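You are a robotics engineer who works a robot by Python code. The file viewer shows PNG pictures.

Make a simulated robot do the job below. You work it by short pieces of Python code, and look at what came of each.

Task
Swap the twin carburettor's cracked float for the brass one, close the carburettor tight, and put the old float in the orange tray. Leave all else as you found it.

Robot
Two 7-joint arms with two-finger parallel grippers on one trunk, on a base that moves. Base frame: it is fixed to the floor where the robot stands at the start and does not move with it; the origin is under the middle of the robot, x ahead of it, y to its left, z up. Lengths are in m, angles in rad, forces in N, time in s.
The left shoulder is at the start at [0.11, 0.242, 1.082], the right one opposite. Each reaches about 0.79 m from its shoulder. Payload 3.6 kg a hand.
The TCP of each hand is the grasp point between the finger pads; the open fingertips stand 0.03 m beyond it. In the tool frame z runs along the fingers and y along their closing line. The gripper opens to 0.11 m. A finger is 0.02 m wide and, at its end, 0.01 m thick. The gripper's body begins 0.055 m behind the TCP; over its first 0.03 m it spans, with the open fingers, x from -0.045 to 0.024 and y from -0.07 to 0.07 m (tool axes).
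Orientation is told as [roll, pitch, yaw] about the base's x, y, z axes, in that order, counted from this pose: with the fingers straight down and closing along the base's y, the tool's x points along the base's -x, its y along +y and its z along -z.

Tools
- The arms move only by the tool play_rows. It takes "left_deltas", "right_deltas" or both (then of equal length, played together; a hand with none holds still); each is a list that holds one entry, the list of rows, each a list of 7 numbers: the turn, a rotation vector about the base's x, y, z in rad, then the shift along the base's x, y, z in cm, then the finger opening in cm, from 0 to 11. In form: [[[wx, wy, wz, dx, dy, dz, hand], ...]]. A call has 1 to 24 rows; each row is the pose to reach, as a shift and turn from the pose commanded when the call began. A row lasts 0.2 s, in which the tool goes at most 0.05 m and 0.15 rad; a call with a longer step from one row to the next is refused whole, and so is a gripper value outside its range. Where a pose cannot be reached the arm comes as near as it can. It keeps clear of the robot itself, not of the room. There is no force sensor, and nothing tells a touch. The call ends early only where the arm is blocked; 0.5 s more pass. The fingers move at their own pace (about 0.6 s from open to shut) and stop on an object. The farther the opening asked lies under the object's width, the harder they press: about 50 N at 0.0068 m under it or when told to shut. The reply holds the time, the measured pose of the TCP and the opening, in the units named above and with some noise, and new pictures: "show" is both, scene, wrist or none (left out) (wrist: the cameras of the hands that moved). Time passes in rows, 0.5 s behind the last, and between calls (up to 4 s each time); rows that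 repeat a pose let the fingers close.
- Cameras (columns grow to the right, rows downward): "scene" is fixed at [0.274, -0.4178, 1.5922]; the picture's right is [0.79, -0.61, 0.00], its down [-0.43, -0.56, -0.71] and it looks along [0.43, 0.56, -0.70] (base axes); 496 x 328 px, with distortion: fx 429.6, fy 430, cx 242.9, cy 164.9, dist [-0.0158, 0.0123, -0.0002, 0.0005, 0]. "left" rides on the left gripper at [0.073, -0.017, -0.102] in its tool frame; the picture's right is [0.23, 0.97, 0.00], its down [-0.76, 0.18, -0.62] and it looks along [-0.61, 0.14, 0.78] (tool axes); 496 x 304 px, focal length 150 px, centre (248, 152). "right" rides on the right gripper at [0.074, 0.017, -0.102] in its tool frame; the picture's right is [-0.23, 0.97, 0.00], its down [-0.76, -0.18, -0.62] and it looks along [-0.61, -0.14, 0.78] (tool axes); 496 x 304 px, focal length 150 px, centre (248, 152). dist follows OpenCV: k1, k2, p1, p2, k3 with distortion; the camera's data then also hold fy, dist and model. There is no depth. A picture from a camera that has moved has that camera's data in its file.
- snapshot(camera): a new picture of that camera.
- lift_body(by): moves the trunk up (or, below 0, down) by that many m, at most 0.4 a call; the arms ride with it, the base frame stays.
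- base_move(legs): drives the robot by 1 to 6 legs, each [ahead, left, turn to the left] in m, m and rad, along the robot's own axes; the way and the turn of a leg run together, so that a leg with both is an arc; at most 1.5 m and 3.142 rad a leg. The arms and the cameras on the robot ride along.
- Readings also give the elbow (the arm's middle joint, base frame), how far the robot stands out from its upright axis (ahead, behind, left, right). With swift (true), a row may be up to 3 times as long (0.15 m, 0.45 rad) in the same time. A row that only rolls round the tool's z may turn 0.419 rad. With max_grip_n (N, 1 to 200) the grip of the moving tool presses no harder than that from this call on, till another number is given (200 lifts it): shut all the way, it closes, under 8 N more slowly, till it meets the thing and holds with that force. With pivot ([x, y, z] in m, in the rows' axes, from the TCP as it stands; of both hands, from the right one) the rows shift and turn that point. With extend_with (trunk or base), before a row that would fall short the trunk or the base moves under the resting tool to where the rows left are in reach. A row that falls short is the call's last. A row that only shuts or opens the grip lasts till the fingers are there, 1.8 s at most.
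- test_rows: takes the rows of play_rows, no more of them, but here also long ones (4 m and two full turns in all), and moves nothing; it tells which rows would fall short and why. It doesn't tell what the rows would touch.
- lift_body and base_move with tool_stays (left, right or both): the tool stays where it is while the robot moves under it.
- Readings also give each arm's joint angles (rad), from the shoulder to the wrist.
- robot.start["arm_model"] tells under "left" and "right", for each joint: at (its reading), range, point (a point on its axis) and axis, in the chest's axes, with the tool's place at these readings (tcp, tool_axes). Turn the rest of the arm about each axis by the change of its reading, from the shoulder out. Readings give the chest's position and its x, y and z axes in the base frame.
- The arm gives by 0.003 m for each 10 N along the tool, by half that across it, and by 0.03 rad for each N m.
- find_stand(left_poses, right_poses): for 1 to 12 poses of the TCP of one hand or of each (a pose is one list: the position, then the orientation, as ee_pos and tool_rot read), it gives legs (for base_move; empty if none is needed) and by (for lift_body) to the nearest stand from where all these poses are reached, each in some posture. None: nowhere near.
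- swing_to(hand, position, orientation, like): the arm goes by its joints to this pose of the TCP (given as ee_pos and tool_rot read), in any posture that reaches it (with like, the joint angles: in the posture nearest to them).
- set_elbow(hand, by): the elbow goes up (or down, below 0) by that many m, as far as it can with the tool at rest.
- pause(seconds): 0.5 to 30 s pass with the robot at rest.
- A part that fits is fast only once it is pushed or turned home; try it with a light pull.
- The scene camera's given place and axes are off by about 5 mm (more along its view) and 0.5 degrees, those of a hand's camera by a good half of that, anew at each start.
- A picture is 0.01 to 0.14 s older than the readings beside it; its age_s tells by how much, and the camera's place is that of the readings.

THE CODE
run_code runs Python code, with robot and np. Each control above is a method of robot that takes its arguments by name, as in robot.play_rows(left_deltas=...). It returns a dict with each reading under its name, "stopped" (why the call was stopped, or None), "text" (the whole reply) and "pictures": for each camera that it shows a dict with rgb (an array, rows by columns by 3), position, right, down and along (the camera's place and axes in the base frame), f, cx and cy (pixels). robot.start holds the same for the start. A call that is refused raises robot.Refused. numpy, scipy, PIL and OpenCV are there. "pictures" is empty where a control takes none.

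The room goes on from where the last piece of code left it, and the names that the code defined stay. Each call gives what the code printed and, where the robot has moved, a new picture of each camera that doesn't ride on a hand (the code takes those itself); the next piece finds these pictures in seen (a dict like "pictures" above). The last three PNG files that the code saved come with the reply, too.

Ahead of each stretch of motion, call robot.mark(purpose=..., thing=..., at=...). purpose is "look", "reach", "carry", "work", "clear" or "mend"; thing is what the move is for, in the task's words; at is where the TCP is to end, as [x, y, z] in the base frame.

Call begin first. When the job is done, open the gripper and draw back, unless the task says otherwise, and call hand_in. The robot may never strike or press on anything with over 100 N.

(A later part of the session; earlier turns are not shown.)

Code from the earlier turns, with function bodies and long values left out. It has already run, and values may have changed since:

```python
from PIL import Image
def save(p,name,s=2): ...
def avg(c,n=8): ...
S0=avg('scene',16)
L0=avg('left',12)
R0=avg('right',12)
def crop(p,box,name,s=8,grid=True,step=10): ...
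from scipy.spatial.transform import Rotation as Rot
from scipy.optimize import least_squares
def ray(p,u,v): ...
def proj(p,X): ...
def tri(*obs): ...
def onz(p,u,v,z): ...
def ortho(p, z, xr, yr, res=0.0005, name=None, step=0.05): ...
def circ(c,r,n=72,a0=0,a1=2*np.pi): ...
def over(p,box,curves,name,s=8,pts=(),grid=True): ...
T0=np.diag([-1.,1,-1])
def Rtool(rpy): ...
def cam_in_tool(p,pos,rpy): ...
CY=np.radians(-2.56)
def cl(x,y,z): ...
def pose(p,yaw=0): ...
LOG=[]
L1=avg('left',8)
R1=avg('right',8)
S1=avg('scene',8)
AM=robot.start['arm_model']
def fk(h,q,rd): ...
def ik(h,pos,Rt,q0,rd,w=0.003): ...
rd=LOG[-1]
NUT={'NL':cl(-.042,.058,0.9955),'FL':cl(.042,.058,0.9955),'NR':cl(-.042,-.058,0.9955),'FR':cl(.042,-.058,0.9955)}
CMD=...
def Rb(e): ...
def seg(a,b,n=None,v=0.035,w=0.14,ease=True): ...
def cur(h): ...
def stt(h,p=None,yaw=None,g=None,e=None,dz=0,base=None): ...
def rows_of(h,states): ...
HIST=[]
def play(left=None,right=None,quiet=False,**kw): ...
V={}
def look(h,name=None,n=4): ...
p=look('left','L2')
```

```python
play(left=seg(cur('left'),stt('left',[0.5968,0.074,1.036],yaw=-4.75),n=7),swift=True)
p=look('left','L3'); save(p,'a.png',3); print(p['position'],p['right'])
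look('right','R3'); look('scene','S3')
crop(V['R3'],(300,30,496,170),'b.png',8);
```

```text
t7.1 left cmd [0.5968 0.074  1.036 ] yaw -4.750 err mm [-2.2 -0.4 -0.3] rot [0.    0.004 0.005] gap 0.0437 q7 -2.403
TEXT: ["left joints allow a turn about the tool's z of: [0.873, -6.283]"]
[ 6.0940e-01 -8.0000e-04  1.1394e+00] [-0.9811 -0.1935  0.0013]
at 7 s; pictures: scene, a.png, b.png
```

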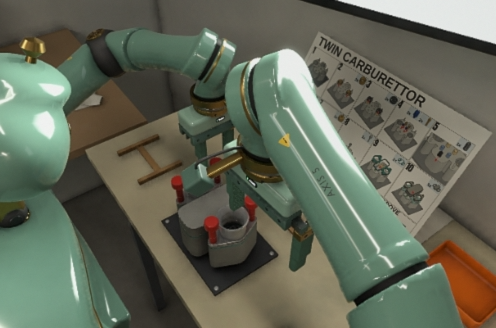

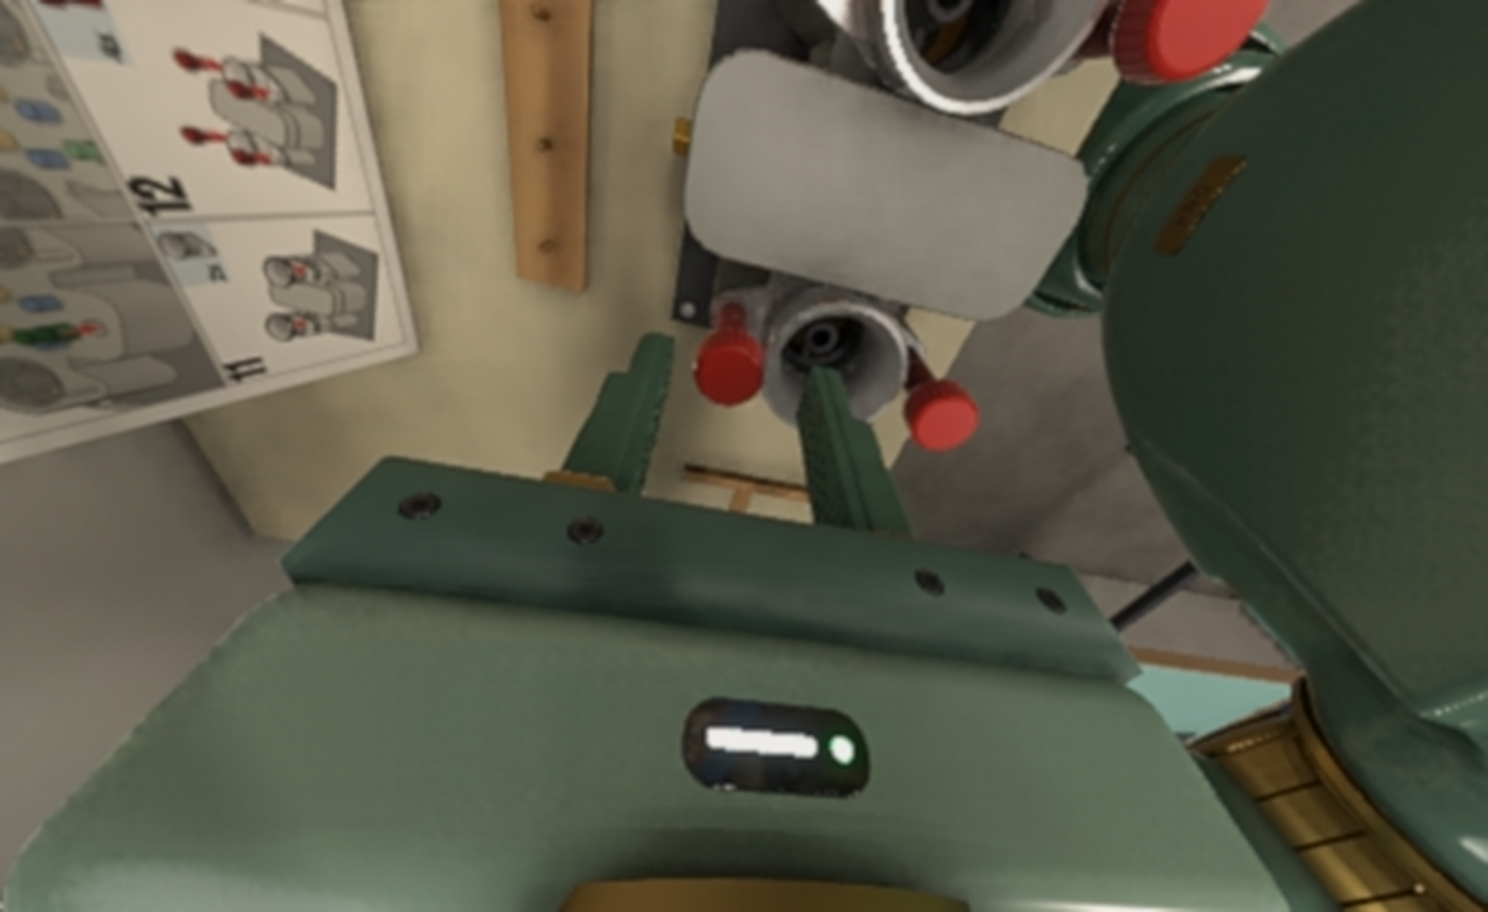

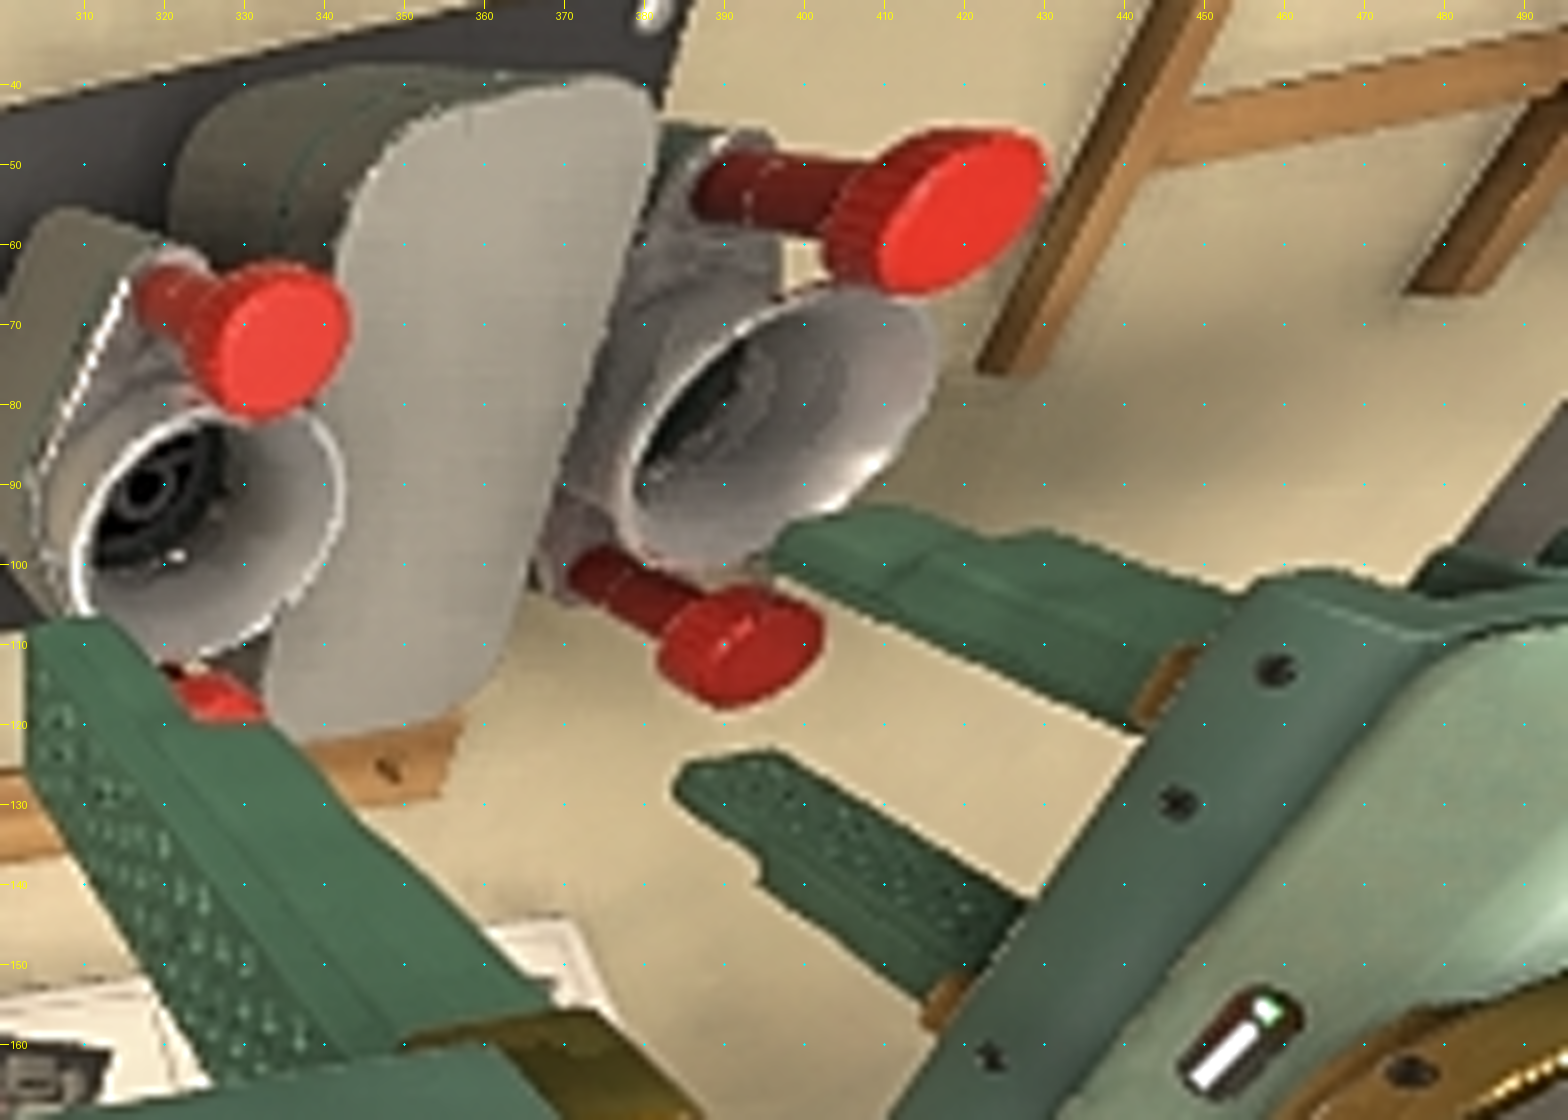

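```python
from scipy.ndimage import map_coordinates, gaussian_filter1d
from scipy.spatial import ConvexHull
PR={}  # name: (prior, sigma)
X={}
def par(n,v,s): PR[n]=(v,s); X.setdefault(n,v)
for c,sr,stn in [('left',0.006,0.003),('right',0.006,0.003),('scene',0.015,0.008)]:
    for i in range(3): par(f'{c}.r{i}',0.,sr); par(f'{c}.t{i}',0.,stn)
    par(f'{c}.f',0.,0.002); par(f'{c}.cx',-0.5 if c!='scene' else 0.,0.3); par(f'{c}.cy',-0.5 if c!='scene' else 0.,0.3)
for n,v,s in [('cx',.5523,.01),('cy',.018,.01),('yaw',CY,.02),('zt',.845,.01),('pl_a',.075,.005),('pl_b',.105,.005),('pl_h',.004,.003),
  ('na',.042,.003),('nb',.058,.003),('nz',.9955,.01),('kr',.012,.002),('kh',.014,.003),
  ('pb_x',.708,.01),('pb_y',.011,.01),('pb_yaw',CY,.02),('pb_a',.02,.005),('pb_b',.1,.005),('pb_h',.005,.004),
  ('hb_x',.495,.01),('hb_y',-.297,.01),('hb_yaw',CY,.02),('hb_a',.042,.005),('hb_b',.083,.005),('hb_h',.012,.01)]: par(n,v,s)
def cam(p,x=None,name=None):
    x=x or X; c=p['cam']; A=np.array([p['right'],p['down'],p['along']]).T
    U,_,Vt=np.linalg.svd(A); A=U@Vt
    pos=np.array(p['position'])+A@[x[f'{c}.t{i}'] for i in range(3)]
    A=A@Rot.from_rotvec([x[f'{c}.r{i}'] for i in range(3)]).as_matrix()
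    if name and f'{name}.t0' in x:
        pos=pos+[x[f'{name}.t{i}'] for i in range(3)]; A=Rot.from_rotvec([x[f'{name}.r{i}'] for i in range(3)]).as_matrix()@A
    q=dict(p); q.update(position=pos,right=A[:,0],down=A[:,1],along=A[:,2],f=p['f']*(1+x[c+'.f']),cx=p['cx']+x[c+'.cx'],cy=p['cy']+x[c+'.cy'])
    if 'fy' in p: q['fy']=p['fy']*(1+x[c+'.f'])
    return q
def C_(name): return cam(V[name],X,name)
def loc(cx,cy,yaw,P_):
    P_=np.atleast_2d(P_).astype(float); c,s=np.cos(yaw),np.sin(yaw)
    return np.squeeze(np.stack([cx+c*P_[:,0]-s*P_[:,1],cy+s*P_[:,0]+c*P_[:,1],P_[:,2]],1))
def cl(a,b,z,x=None): x=x or X; return loc(x['cx'],x['cy'],x['yaw'],[a,b,z])
def box(cx,cy,yaw,a,b,z0,z1): return loc(cx,cy,yaw,[[i*a,j*b,z] for i in(-1,1) for j in(-1,1) for z in(z0,z1)])
SG={'NL':(-1,1),'FL':(1,1),'NR':(-1,-1),'FR':(1,-1)}
def nutp(k,x=None): x=x or X; return cl(SG[k][0]*x['na'],SG[k][1]*x['nb'],x['nz'],x)
def knob(c,x=None,n=48):
    x=x or X; r=x['kr'];h=x['kh']; c=np.array(c)
    return np.vstack([circ(c,r-0.001,n),circ(c-[0,0,.001],r,n),circ(c-[0,0,h-0.001],r,n),circ(c-[0,0,h],r-0.001,n)])
BODY={'plate':(lambda x:box(x['cx'],x['cy'],x['yaw'],x['pl_a'],x['pl_b'],x['zt'],x['zt']+x['pl_h']),'dark'),
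 'pb':(lambda x:box(x['pb_x'],x['pb_y'],x['pb_yaw'],x['pb_a'],x['pb_b'],x['zt'],x['zt']+x['pb_h']),'wood'),
 'hb':(lambda x:box(x['hb_x'],x['hb_y'],x['hb_yaw'],x['hb_a'],x['hb_b'],x['zt'],x['zt']+x['hb_h']),'wood')}
for k in SG: BODY[k]=((lambda x,k=k:knob(nutp(k,x),x)),'red')
def samp(img,P_): return np.stack([map_coordinates(img[...,i].astype(float),[P_[...,1],P_[...,0]],order=1,mode='nearest') for i in range(3)],-1)
def edges(q,verts,kind,rng=2.5,step=1.0):
    if ((verts-q['position'])@q['along']).min()<0.02: return None
    uv=proj(q,verts); H=uv[ConvexHull(uv).vertices]; H=np.vstack([H,H[:1]])
    L=np.r_[0,np.cumsum(np.linalg.norm(np.diff(H,axis=0),axis=1))]; s=np.arange(0,L[-1],step); i=np.searchsorted(L,s,side='right')-1
    d=(H[i+1]-H[i])/(L[i+1]-L[i])[:,None]; P_=H[i]+d*(s-L[i])[:,None]; N=np.stack([d[:,1],-d[:,0]],1)
    if np.mean(np.sum(N*(P_-uv.mean(0)),1))<0: N=-N
    h,w=q['rgb'].shape[:2]; ok=(P_[:,0]>4)&(P_[:,0]<w-5)&(P_[:,1]>4)&(P_[:,1]<h-5)
    if len(verts)<=8: ok&=(s-L[i]>2.5)&(L[i+1]-s>2.5)
    P_=P_[ok];N=N[ok]
    if len(P_)<5: return None
    t=np.arange(-rng-3,rng+3.01,0.25); col=samp(q['rgb'],P_[:,None]+t[None,:,None]*N[:,None])
    R_,G_,B_=col[...,0],col[...,1],col[...,2]
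    F={'red':R_-G_,'dark':-(R_+G_+B_)/3,'wood':-(G_+B_)/2,'bright':(R_+G_+B_)/3,'brass':R_-B_,'any':None}[kind]
    if F is None: g=np.linalg.norm(gaussian_filter1d(col,2,axis=1,order=1),axis=-1)
    else: g=-gaussian_filter1d(F,2,axis=1,order=1)
    out=[]
    for j in range(len(P_)):
        k=12+np.argmax(g[j,12:-12])
        if k in(12,len(t)-13): continue
        a=col[j,k-9];b=col[j,k+9]
        isred=lambda c:c[0]>1.75*c[1] and c[0]>35
        table=lambda c:c[0]>90 and 1.02<c[0]/c[1]<1.22 and 1.12<c[1]/c[2]<1.5
        if kind=='red' and not(isred(a) and b[0]<1.35*b[1]+3): continue
        if kind=='dark' and not(a.max()<100 and a.max()-a.min()<14 and table(b)): continue
        if kind=='wood' and not(a[0]>1.22*a[1] and a[0]<1.7*a[1] and table(b)): continue
        if g[j,k]<1.0: continue
        wv=np.clip(g[j,k-5:k+6]-0.4*g[j,k],0,None); tt=(wv*t[k-5:k+6]).sum()/wv.sum()
        out.append(np.r_[P_[j]+tt*N[j],N[j]])
    return np.array(out) if len(out)>=6 else None
def sres(q,verts,E):
    uv=proj(q,verts); return (E[:,:2]*E[:,2:]).sum(1)-(E[:,2:]@uv.T).max(1)
USE={}   # view: bodies
PTS=[]   # (view, fn(x)->3d, u, v, sigma)
OBS={}
def measure(views=None,rng=2.5):
    for v in (views or USE):
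        q=C_(v)
        for b in USE[v]:
            E=edges(q,BODY[b][0](X),BODY[b][1],rng)
            if E is not None: OBS[v,b]=E
            else: OBS.pop((v,b),None)
def addview(v,bodies,st_=0.0004,sr_=0.001):
    USE[v]=list(bodies)
    if V[v]['cam']!='scene':
        for i in range(3): par(f'{v}.t{i}',0.,st_); par(f'{v}.r{i}',0.,sr_)
def solve(free=None,verbose=False):
    names=[n for n in PR if free is None or free(n)]
    p0=np.array([PR[n][0] for n in names]); sg=np.array([PR[n][1] for n in names])
    def f(z):
        x=dict(X); x.update(zip(names,p0+z*sg)); cams={v:cam(V[v],x,v) for v in USE}; bs={}
        out=[]
        for (v,b),E in OBS.items():
            if b not in bs: bs[b]=BODY[b][0](x)
            r=sres(cams[v],bs[b],E)/0.3; r=np.sign(r)*np.sqrt(np.log1p(r*r))
            out.append(r*min(1,np.sqrt(16/len(E))))
        for v,fn,u,vv,s in PTS: out.append((proj(cams[v],fn(x))-[u,vv])/s)
        return np.concatenate(out+[z])
    z0=(np.array([X[n] for n in names])-p0)/sg
    r=least_squares(f,z0,diff_step=None,max_nfev=25); X.update(zip(names,p0+r.x*sg))
    global SD; SD=dict(zip(names,np.sqrt(np.diag(np.linalg.inv(r.jac.T@r.jac)))*sg))
    if verbose:
        for (v,b),E in OBS.items():
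            e=sres(C_(v),BODY[b][0](X),E); print(v,b,len(E),'%.2f/%.2f'%(np.median(e),np.median(abs(e))),end=' | ')
        print()
def show(pre):
    print(', '.join('%s %.4f±%.4f'%(n,X[n],SD.get(n,0)) for n in PR if pre(n)))
par('bo_a',.065,.003);par('bo_b',.095,.003);par('bo_h',.006,.003)
bolt=lambda k:(lambda x:cl(SG[k][0]*x['bo_a'],SG[k][1]*x['bo_b'],x['zt']+x['bo_h'],x))
for v,k,u,vv in [('L0','NR',83.8,13.3),('L0','NL',212.6,54.7),('L0','FL',204.8,121.8),('R0','NR',291,107.5),('R0','NL',365.3,94.5),('R0','FR',291,145.3),
  ('R1','NR',287.7,50.3),('R1','NL',381.7,30.3),('R1','FR',288.6,107.2),('L1','FL',208.8,51.9),('S1','NL',166.7,220.8),('S1','NR',215.8,287.7),('S1','FR',271,252.7),
  ('L2','FL',250.1,87.1),('L2','NL',204.7,122.7),('L2','FR',294.2,148.2),('L3','FL',228.6,102.9)]: PTS.append((v,bolt(k),u,vv,0.4))
for v,k,u,vv in [('S1','NR',211,220.8),('S0','FR',251,198.5),('S0','FL',215.7,161.3),('S1','NL',177.2,179.7),('L2','FL',254.3,149),('L3','FL',243,125),('L3','NL',314.3,139.5)]:
    PTS.append((v,(lambda x,k=k:nutp(k,x)),u,vv,1.0))
for v,b in dict(L0=['plate','pb','NL','FR','NR'],R0=['plate','pb','hb','NL'],S0=['pb','FL','FR'],L1=['plate','pb','FL'],R1=['plate','pb','hb','NL','NR','FL'],S1=['plate','NR','NL'],L2=['plate','pb','FL'],L3=['pb','FL','NL','NR','plate']).items(): addview(v,b)
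import time; t=time.time()
solve(); 
for it in range(3): measure(rng=3 if it==0 else 2); solve(verbose=it==2)
show(lambda n:'.' not in n); show(lambda n:n.split('.')[0] in('left','right','scene')); show(lambda n:n[0] in 'LR' and '.t' in n); print(time.time()-t)
```

```text
L0 plate 255 -0.09/0.11 | L0 pb 61 0.10/0.11 | L0 NL 75 0.22/0.25 | L0 FR 79 -0.24/0.25 | L0 NR 61 0.00/0.16 | R0 plate 142 -0.03/0.10 | R0 pb 34 0.05/0.10 | R0 hb 133 -0.04/0.13 | R0 NL 42 -0.07/0.09 | S0 pb 163 -0.04/0.08 | S0 FL 38 -0.19/0.19 | S0 FR 32 -0.04/0.05 | L1 plate 102 0.08/0.09 | L1 pb 245 -0.07/0.11 | L1 FL 89 0.18/0.21 | R1 plate 183 -0.05/0.12 | R1 pb 53 0.01/0.10 | R1 hb 194 0.03/0.18 | R1 NL 66 -0.03/0.07 | R1 NR 50 0.01/0.05 | R1 FL 51 -0.03/0.06 | S1 plate 187 0.06/0.10 | S1 NR 41 0.00/0.03 | S1 NL 40 -0.23/0.25 | L2 plate 125 -0.04/0.14 | L2 pb 195 0.11/0.19 | L2 FL 50 -0.08/0.20 | L3 pb 196 -0.02/0.15 | L3 FL 65 -0.26/0.28 | L3 NL 65 0.03/0.22 | L3 NR 56 0.11/0.19 | L3 plate 57 0.03/0.17 | 
cx 0.5530±0.0004, cy 0.0214±0.0004, yaw -0.0497±0.0017, zt 0.8506±0.0023, pl_a 0.0748±0.0003, pl_b 0.1048±0.0004, pl_h 0.0040±0.0007, na 0.0419±0.0001, nb 0.0577±0.0002, nz 1.0014±0.0021, kr 0.0120±0.0001, kh 0.0143±0.0002, pb_x 0.7031±0.0005, pb_y 0.0142±0.0005, pb_yaw -0.0438±0.0185, pb_a 0.0207±0.0019, pb_b 0.1011±0.0006, pb_h 0.0054±0.0007, hb_x 0.4903±0.0011, hb_y -0.2863±0.0015, hb_yaw -0.0447±0.0188, hb_a 0.0426±0.0016, hb_b 0.0819±0.0011, hb_h 0.0105±0.0025, bo_a 0.0651±0.0003, bo_b 0.0948±0.0003, bo_h 0.0057±0.0006
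left.r0 -0.0011±0.0013, left.t0 0.0018±0.0004, left.r1 -0.0044±0.0015, left.t1 0.0024±0.0013, left.r2 0.0008±0.0015, left.t2 -0.0006±0.0016, left.f -0.0007±0.0015, left.cx -0.6006±0.1856, left.cy -0.5663±0.2309, right.r0 0.0014±0.0017, right.t0 -0.0000±0.0011, right.r1 0.0063±0.0021, right.t1 -0.0011±0.0014, right.r2 0.0063±0.0019, right.t2 0.0008±0.0017, right.f -0.0005±0.0018, right.cx -0.5776±0.2655, right.cy -0.6142±0.2448, scene.r0 -0.0088±0.0020, scene.t0 0.0036±0.0016, scene.r1 0.0053±0.0020, scene.t1 0.0043±0.0021, scene.r2 0.0128±0.0017, scene.t2 0.0123±0.0030, scene.f 0.0004±0.0019, scene.cx -0.0012±0.2992, scene.cy -0.0285±0.2992
L0.t0 -0.0000±0.0003, L0.t1 -0.0001±0.0003, L0.t2 0.0005±0.0003, R0.t0 -0.0003±0.0004, R0.t1 0.0000±0.0004, R0.t2 0.0000±0.0003, L1.t0 -0.0001±0.0003, L1.t1 0.0001±0.0003, L1.t2 -0.0005±0.0003, R1.t0 0.0003±0.0004, R1.t1 -0.0000±0.0004, R1.t2 -0.0001±0.0003, L2.t0 0.0000±0.0004, L2.t1 -0.0002±0.0004, L2.t2 0.0004±0.0003, L3.t0 0.0002±0.0003, L3.t1 0.0002±0.0003, L3.t2 -0.0003±0.0003
34.97357106208801
at 7 s; pictures: none, as the robot has not moved
```

```python
for nm,rd in [('L0',robot.start),('L1',LOG[0]),('L2',LOG[1]),('L3',LOG[2]),('R0',robot.start),('R1',LOG[0]),('R3',LOG[2])]:
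    h=V[nm]['cam']; c=cam_in_tool(V[nm],np.array(rd[h+'_ee_pos']),rd[h+'_tool_rot']); print(nm,c['position'].round(4),c['right'].round(4),c['along'].round(4),rd['chest position'], V[nm]['position'])
MOUNT={}
for h,s,px in[('left',1,0.0735),('right',-1,0.0735)]:
    rt=np.array([0.2275*s,0.9738,0]); al=np.array([-0.6055,0.1415*s,0.7832]); dn=np.cross(al,rt); A=np.array([rt,dn,al]).T; U,_,Vt=np.linalg.svd(A)
    MOUNT[h]=(np.array([px,-0.0172*s,-0.1023]),U@Vt)
def toolpose(p,name=None,x=None):
    x=x or X; A=np.array([p['right'],p['down'],p['along']]).T; U,_,Vt=np.linalg.svd(A); A=U@Vt; pos=np.array(p['position'])
    if name and f'{name}.t0' in x:
        pos=pos+[x[f'{name}.t{i}'] for i in range(3)]; A=Rot.from_rotvec([x[f'{name}.r{i}'] for i in range(3)]).as_matrix()@A
    m,Am=MOUNT[p['cam']]; R=A@Am.T; return pos-R@m,R
def fingers(pos,R,gap):
    out=[]
    for s in(-1,1):
        y0=s*gap/2;y1=s*(gap/2+0.01)
        for C in([[.01,y0,-.02],[.01,y0,.03],[-.01,y0,.03],[-.01,y0,-.02]],[[.01,y0,.03],[.01,y1,.03],[-.01,y1,.03],[-.01,y0,.03]],[[.01,y1,.03],[.01,y1,.012]]):
            out.append(np.array(C)@R.T+pos)
    return out
for nm in ['L1','L2','L3','R1','R3']:
    pos,R=toolpose(V[nm],nm); print(nm,pos.round(4),Rot.from_matrix(R@T0).as_euler('xyz').round(4))
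V['R3']['cam']='right'
pos,R=toolpose(V['L3'],'L3')
K=[circ(nutp('FL'),.012),circ(nutp('FL')-[0,0,.0143],.012),circ(cl(0,.0577,0.984),.0285)]
a=over(C_('L3'),(195,90,305,160),fingers(pos,R,0.0437)+K,'a.png',12)
b=over(C_('R3'),(360,80,460,160),fingers(pos,R,0.0437)+K,'b.png',12)
pos,R=toolpose(V['R1'],'R1')
im1=over(C_('R1'),(165,95,335,165),fingers(pos,R,0.11),None,9)
pos,R=toolpose(V['L1'],'L1')
im2=over(C_('L1'),(160,90,330,160),fingers(pos,R,0.11),None,9)
def stack(ims,name,horiz=False):
    if horiz:
        o=Image.new('RGB',(sum(i.width for i in ims),max(i.height for i in ims))); x=0
        for i in ims: o.paste(i,(x,0)); x+=i.width
    else:
        o=Image.new('RGB',(max(i.width for i in ims),sum(i.height for i in ims))); y=0
        for i in ims: o.paste(i,(0,y)); y+=i.height
    if name: o.save(name)
    return o
stack([im1,im2],'c.png');
```

```text
L0 [ 0.074  -0.0179 -0.1029] [ 0.2283  0.9735 -0.0016] [-0.6052  0.1433  0.7831] [0.0905, 0.0003, 1.0874] [0.4492 0.1678 1.1527]
L1 [ 0.0735 -0.017  -0.1033] [ 0.2273  0.9738 -0.0015] [-0.6068  0.1429  0.7819] [0.224, -0.0004, 1.0874] [0.5821 0.1679 1.1531]
L2 [ 0.0735 -0.0169 -0.1027] [ 2.275e-01  9.738e-01 -1.000e-04] [-0.6077  0.142   0.7813] [0.2228, -0.0001, 1.0847] [0.6734 0.1824 1.1627]
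L3 [ 0.0739 -0.0168 -0.1038] [0.2256 0.9742 0.0026] [-0.6074  0.1386  0.7822] [0.2218, 0.0005, 1.0888] [ 6.0940e-01 -8.0000e-04  1.1394e+00]
R0 [ 0.074   0.0188 -0.1034] [-0.2272  0.9738 -0.0012] [-0.6067 -0.1406  0.7823] [0.0905, 0.0003, 1.0874] [ 0.3013 -0.1526  1.2497]
R1 [ 0.0739  0.0173 -0.1026] [-0.2259  0.9741 -0.0017] [-0.6081 -0.1396  0.7814] [0.224, -0.0004, 1.0874] [ 0.4337 -0.1526  1.2486]
R3 [ 0.0732  0.0174 -0.1025] [-0.227   0.9739 -0.0027] [-0.6087 -0.1397  0.7809] [0.2218, 0.0005, 1.0888] [ 0.4333 -0.1521  1.2488]
L1 [0.6554 0.1854 1.0503] [0.0009 0.0007 0.0007]
L2 [0.6246 0.1244 1.0609] [ 2.0000e-04 -1.8000e-03 -2.5021e+00]
L3 [0.5947 0.0737 1.037 ] [ 0.0022 -0.0026  1.5367]
R1 [ 0.5074 -0.1698  1.1462] [0.0002 0.0006 0.0006]
R3 [ 0.507  -0.1692  1.1466] [ 0.0009 -0.0021 -0.0005]
at 7 s; pictures: a.png, b.png, c.png
```

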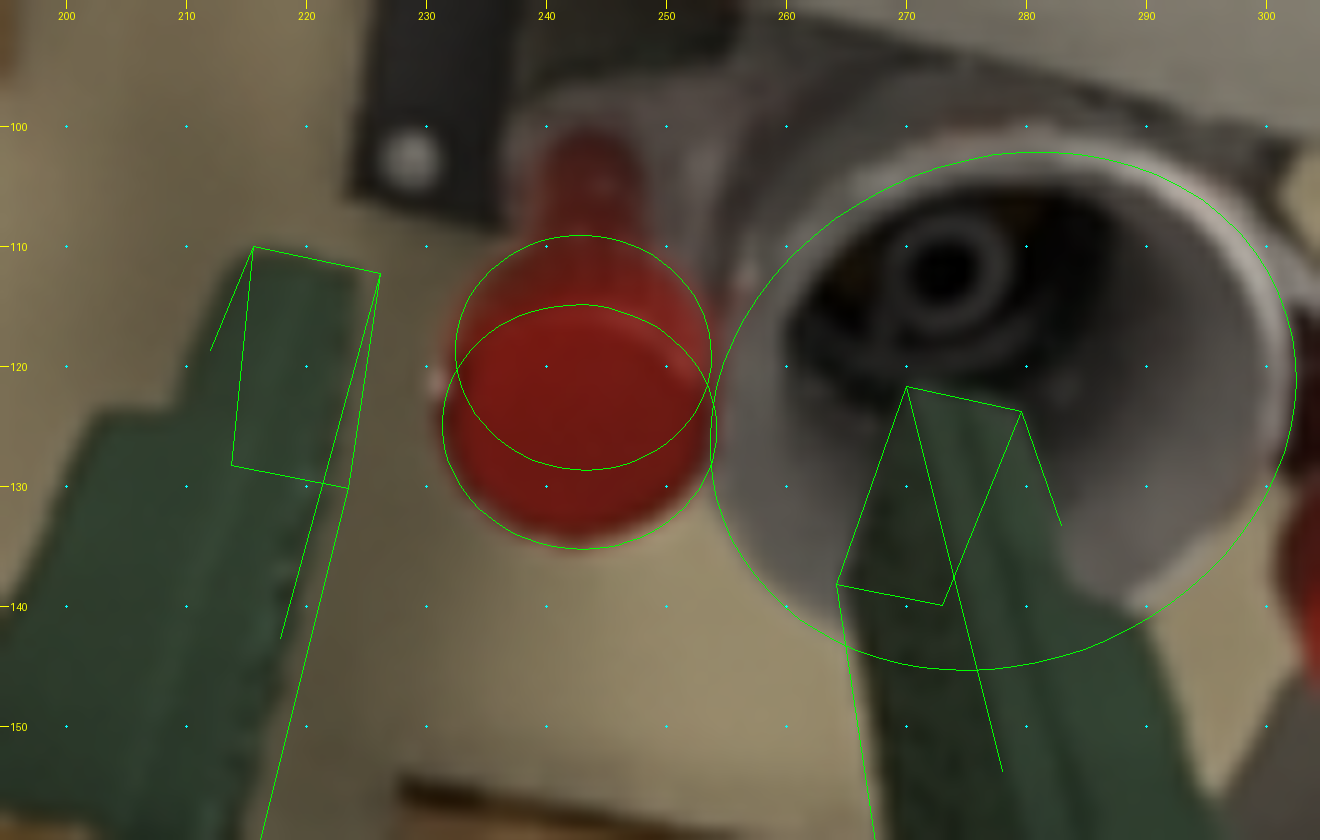

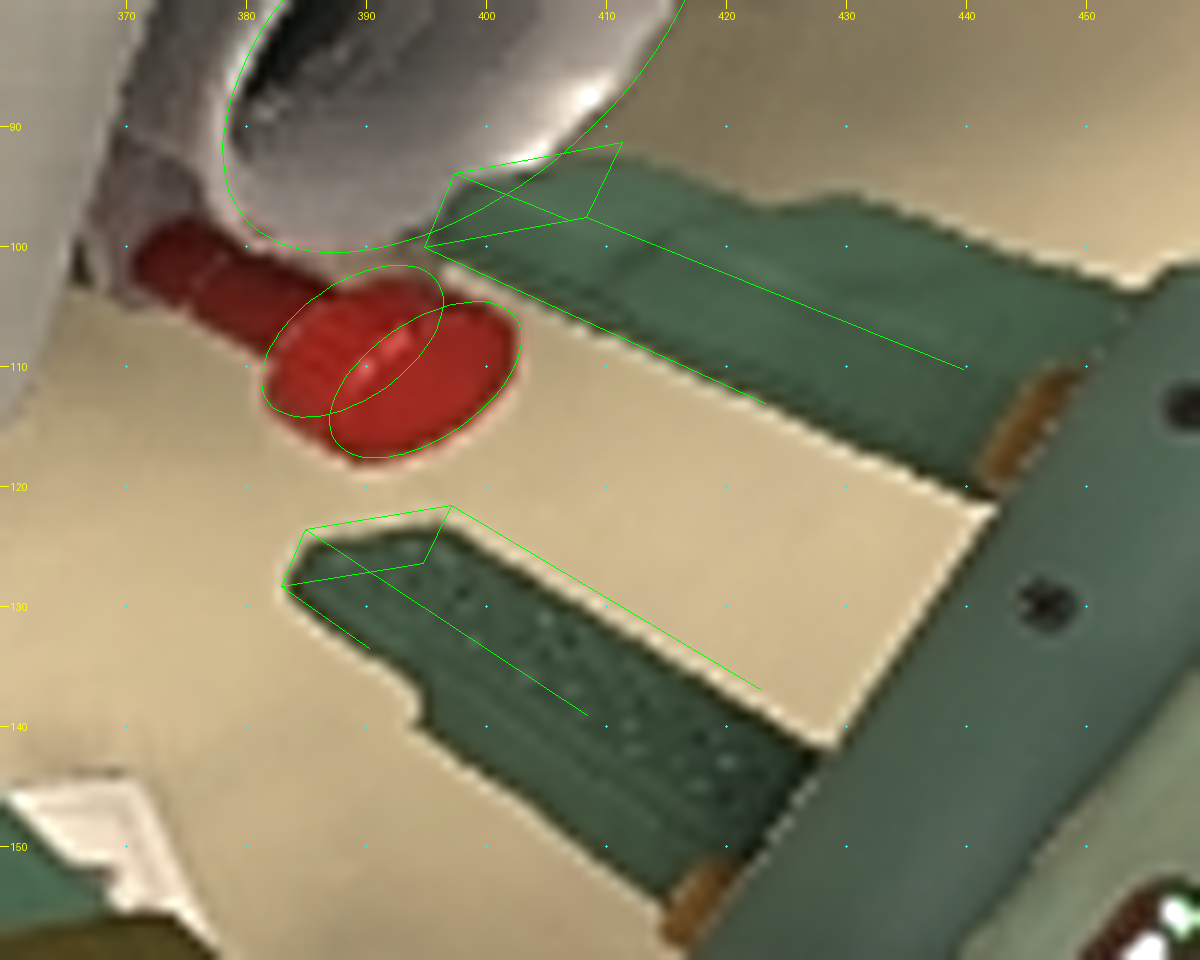

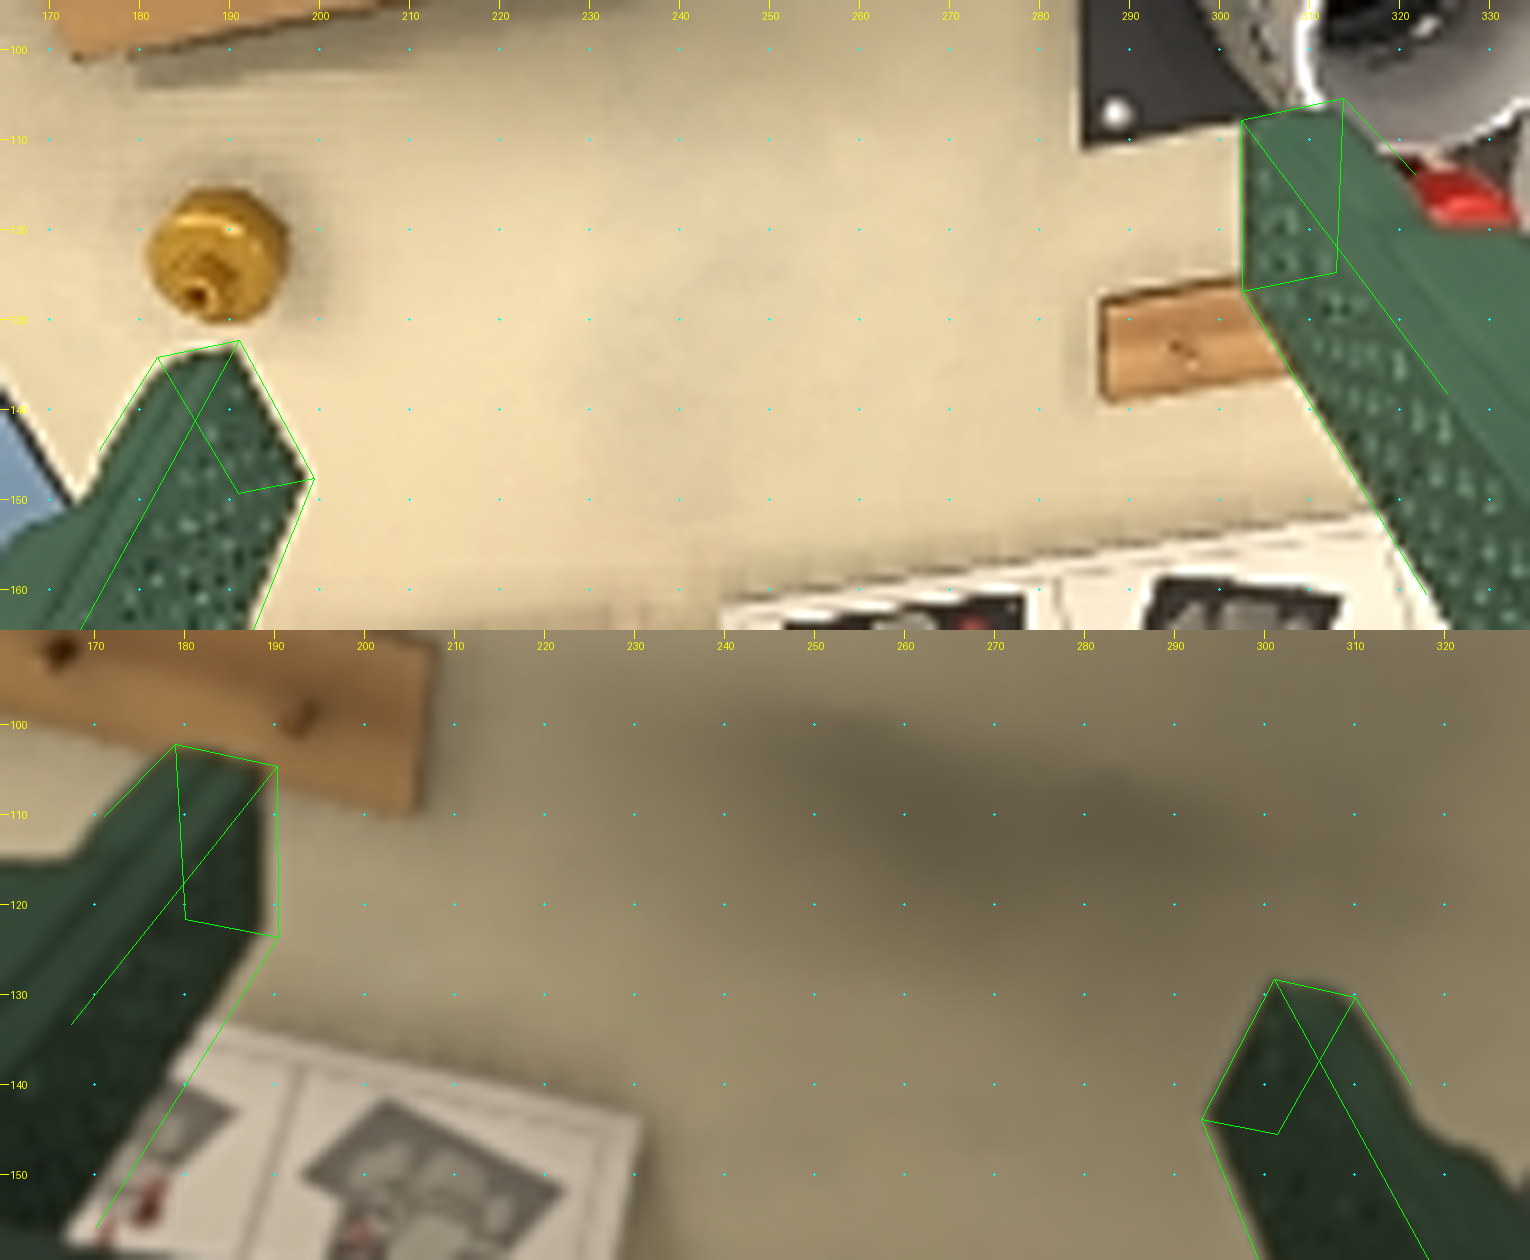

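```python
def tp(h,p=None):
    p=p or look(h,n=1); pos,R=toolpose(p); c=CMD[h]
    d=(pos-c['p'])*1000; dr=Rot.from_matrix(R@Rtool(c['e']).T).as_rotvec()
    print(h,'cam-pose',pos.round(4),'err mm',d.round(1),'rot',dr.round(4)); return pos,R
p=look('left','L4'); tp('left',p); tp('right')
print(np.abs(p['rgb'].astype(float)-V['L3']['rgb']).mean())
print({k:nutp(k).round(4) for k in SG})
r=robot.test_rows(left_deltas=[[[0,0,0,0,0,-1.8,4.4]]]); print(r['text'])
```

```text
left cam-pose [0.5946 0.0735 1.0373] err mm [-2.2 -0.5  1.3] rot [0.0021 0.0017 0.0028]
right cam-pose [ 0.507  -0.1692  1.1466] err mm [-0.3  0.8  0.4] rot [ 0.0009 -0.0021 -0.0005]
0.49571793647425016
{'NL': array([0.514 , 0.0812, 1.0014]), 'FL': array([0.5978, 0.077 , 1.0014]), 'NR': array([ 0.5083, -0.0341,  1.0014]), 'FR': array([ 0.5921, -0.0383,  1.0014])}
every row is in reach
at 7 s; pictures: scene
```

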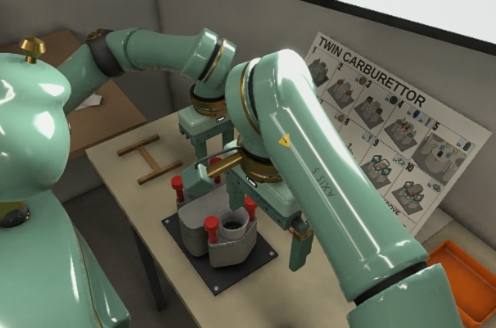

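```python
play(left=seg(cur('left'),stt('left',[0.5992,0.0772,1.0185],g=3.4),n=3))
p=look('left','L5'); pos,R=tp('left',p); q=look('right','R5'); tp('right',q)
addview('L5',['pb','FL','NL','NR','plate']); addview('R5',['plate','pb','hb','NL','NR','FL']); addview('R3',['plate','pb','hb','NL','NR','FL'])
K=[circ(nutp('FL'),.012),circ(nutp('FL')-[0,0,.0143],.012),circ(cl(0,.0577,0.984),.0285)]
a=over(C_('L5'),(195,90,305,160),fingers(pos,R,0.034)+K,'a.png',12)
b=over(C_('R5'),(360,80,460,160),fingers(pos,R,0.034)+K,'b.png',12)
```

```text
t8.2 left cmd [0.5992 0.0772 1.0185] yaw -4.750 err mm [-1.1  1.2  1.3] rot [-0.003 -0.004  0.004] gap 0.034 q7 -2.416
TEXT: ["left joints allow a turn about the tool's z of: [0.873, -6.283]"]
left cam-pose [0.5988 0.0777 1.0204] err mm [-0.4  0.5  1.9] rot [-0.0027 -0.0026  0.004 ]
right cam-pose [ 0.5071 -0.1692  1.1466] err mm [-0.2  0.8  0.4] rot [ 0.0009 -0.002  -0.0005]
at 8 s; pictures: scene, a.png, b.png
```

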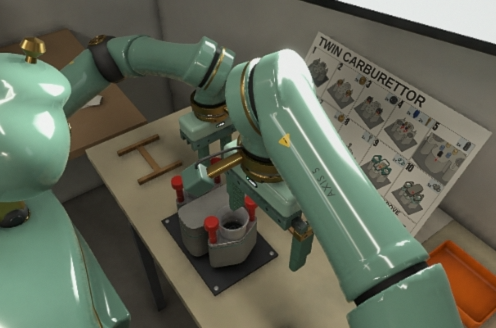

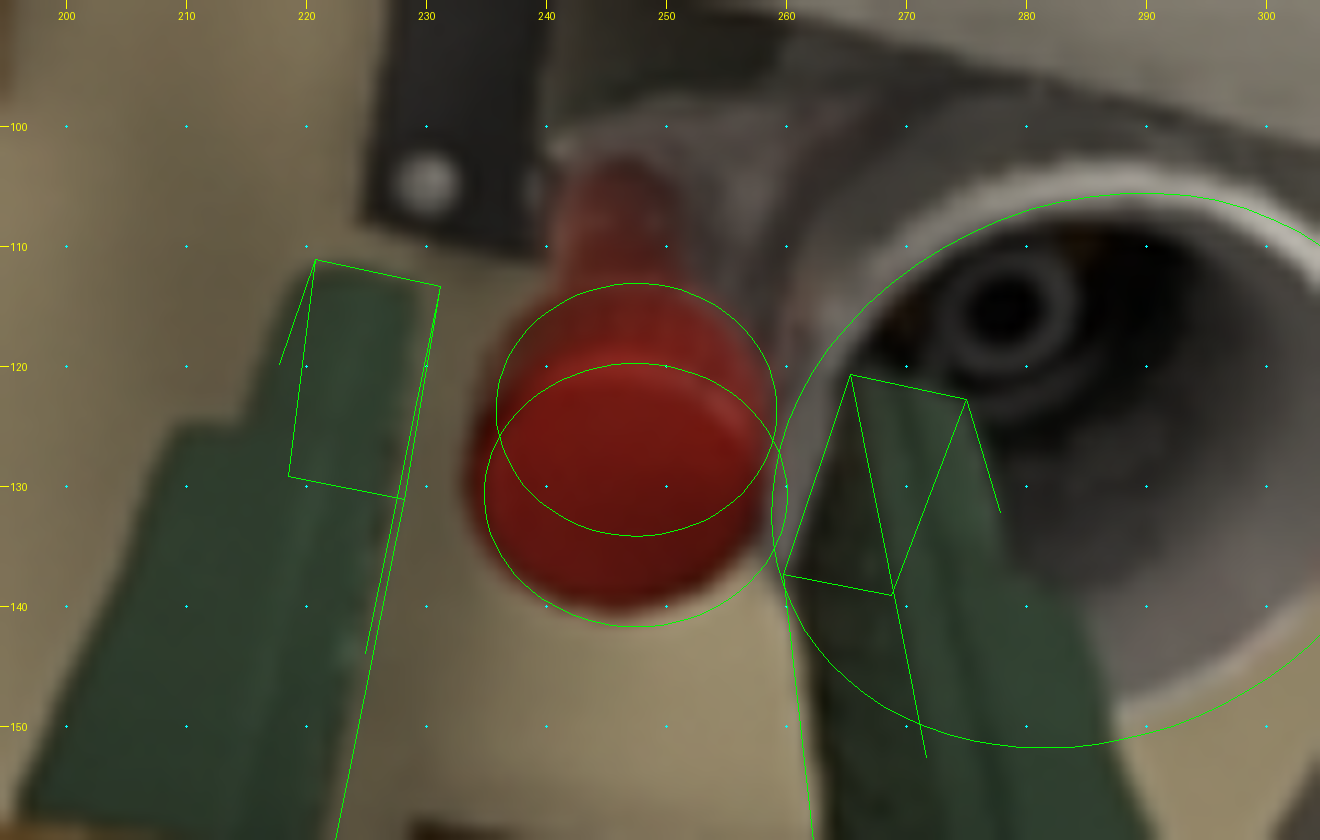

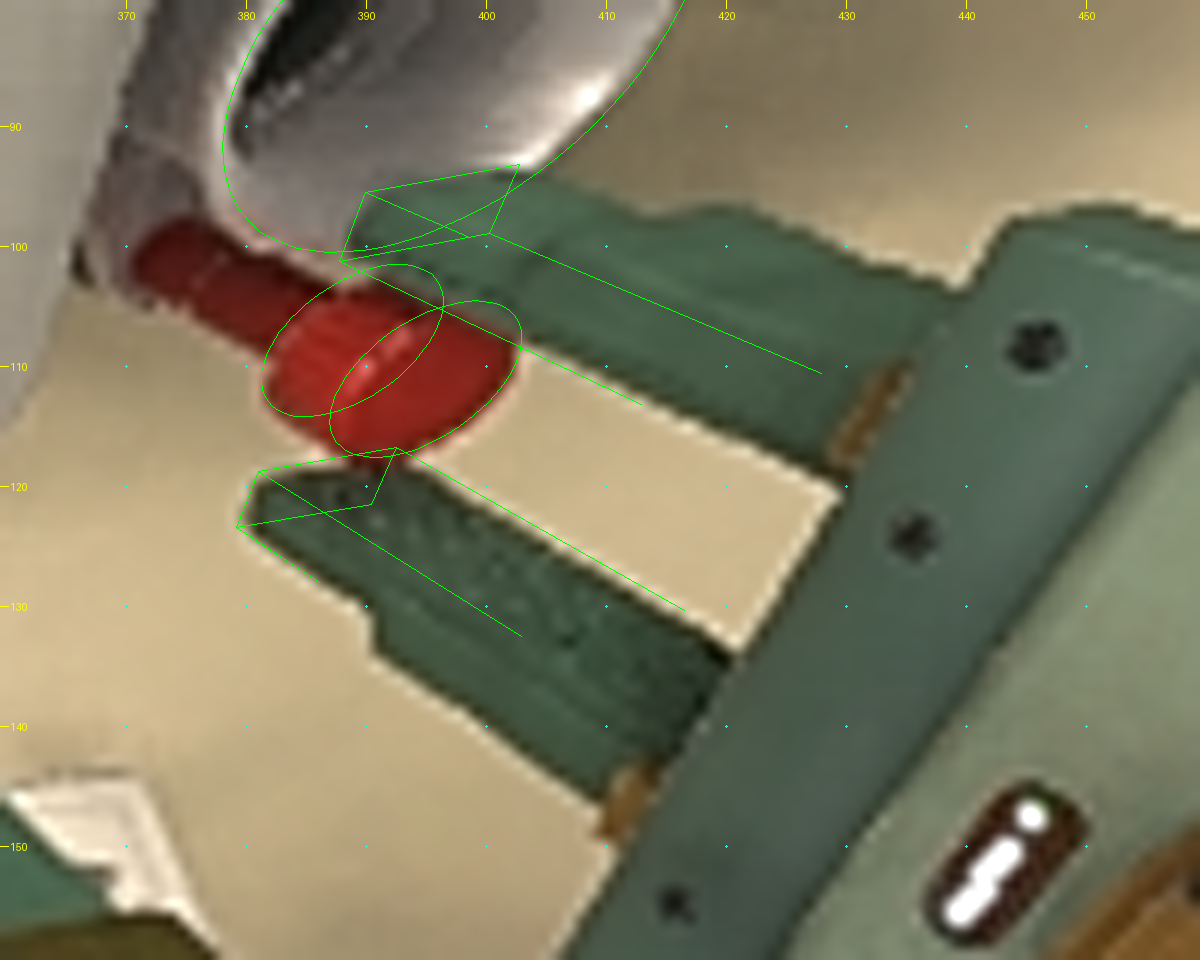

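```python
p=look('left','L6'); tp('left',p); print(p['age_s'],V['L5']['age_s'],np.abs(p['rgb'].astype(float)-V['L5']['rgb']).mean())
print([robot.snapshot(camera='left')['pictures']['left']['age_s'] for i in range(5)])
def fitview(v,bodies,st_=0.002,sr_=0.005,verbose=True):
    global OBS,USE,PTS
    addview(v,bodies,st_,sr_); O,U,Pp=OBS,USE,PTS
    OBS={};USE={v:list(bodies)};PTS=[t for t in Pp if t[0]==v]
    try:
        for it in range(3): measure(rng=3 if it==0 else 2); solve(lambda n:n.startswith(v+'.'),verbose=verbose and it==2)
        O.update(OBS)
    finally: OBS,USE,PTS=O,U,Pp
    if verbose: show(lambda n:n.startswith(v+'.'))
    return toolpose(V[v],v)
pos,R=fitview('L6',['pb','FL','NL','NR','plate']); print(pos,Rot.from_matrix(R@T0).as_euler('xyz'))
K=[circ(nutp('FL'),.012),circ(nutp('FL')-[0,0,.0143],.012),circ(cl(0,.0577,0.984),.0285)]
a=over(C_('L6'),(195,90,305,160),fingers(pos,R,0.034)+K,'a.png',12)
save(p,'b.png',3)
```

```text
left cam-pose [0.5988 0.0777 1.0204] err mm [-0.4  0.5  1.9] rot [-0.0027 -0.0026  0.004 ]
0.026 0.026 2.3489760186757214
[0.026, 0.026, 0.026, 0.026, 0.026]
L6 pb 200 0.11/0.17 | L6 FL 69 -0.21/0.23 | L6 NL 70 0.21/0.29 | L6 NR 56 0.02/0.16 | L6 plate 60 -0.06/0.21 | 
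L6.t0 -0.0007±0.0002, L6.r0 -0.0078±0.0016, L6.t1 0.0018±0.0003, L6.r1 0.0017±0.0010, L6.t2 0.0005±0.0001, L6.r2 0.0056±0.0008
[0.59753061 0.07857969 1.02032422] [-1.26240668e-03  1.04666531e-02  1.54275732e+00]
at 8 s; pictures: a.png, b.png
```

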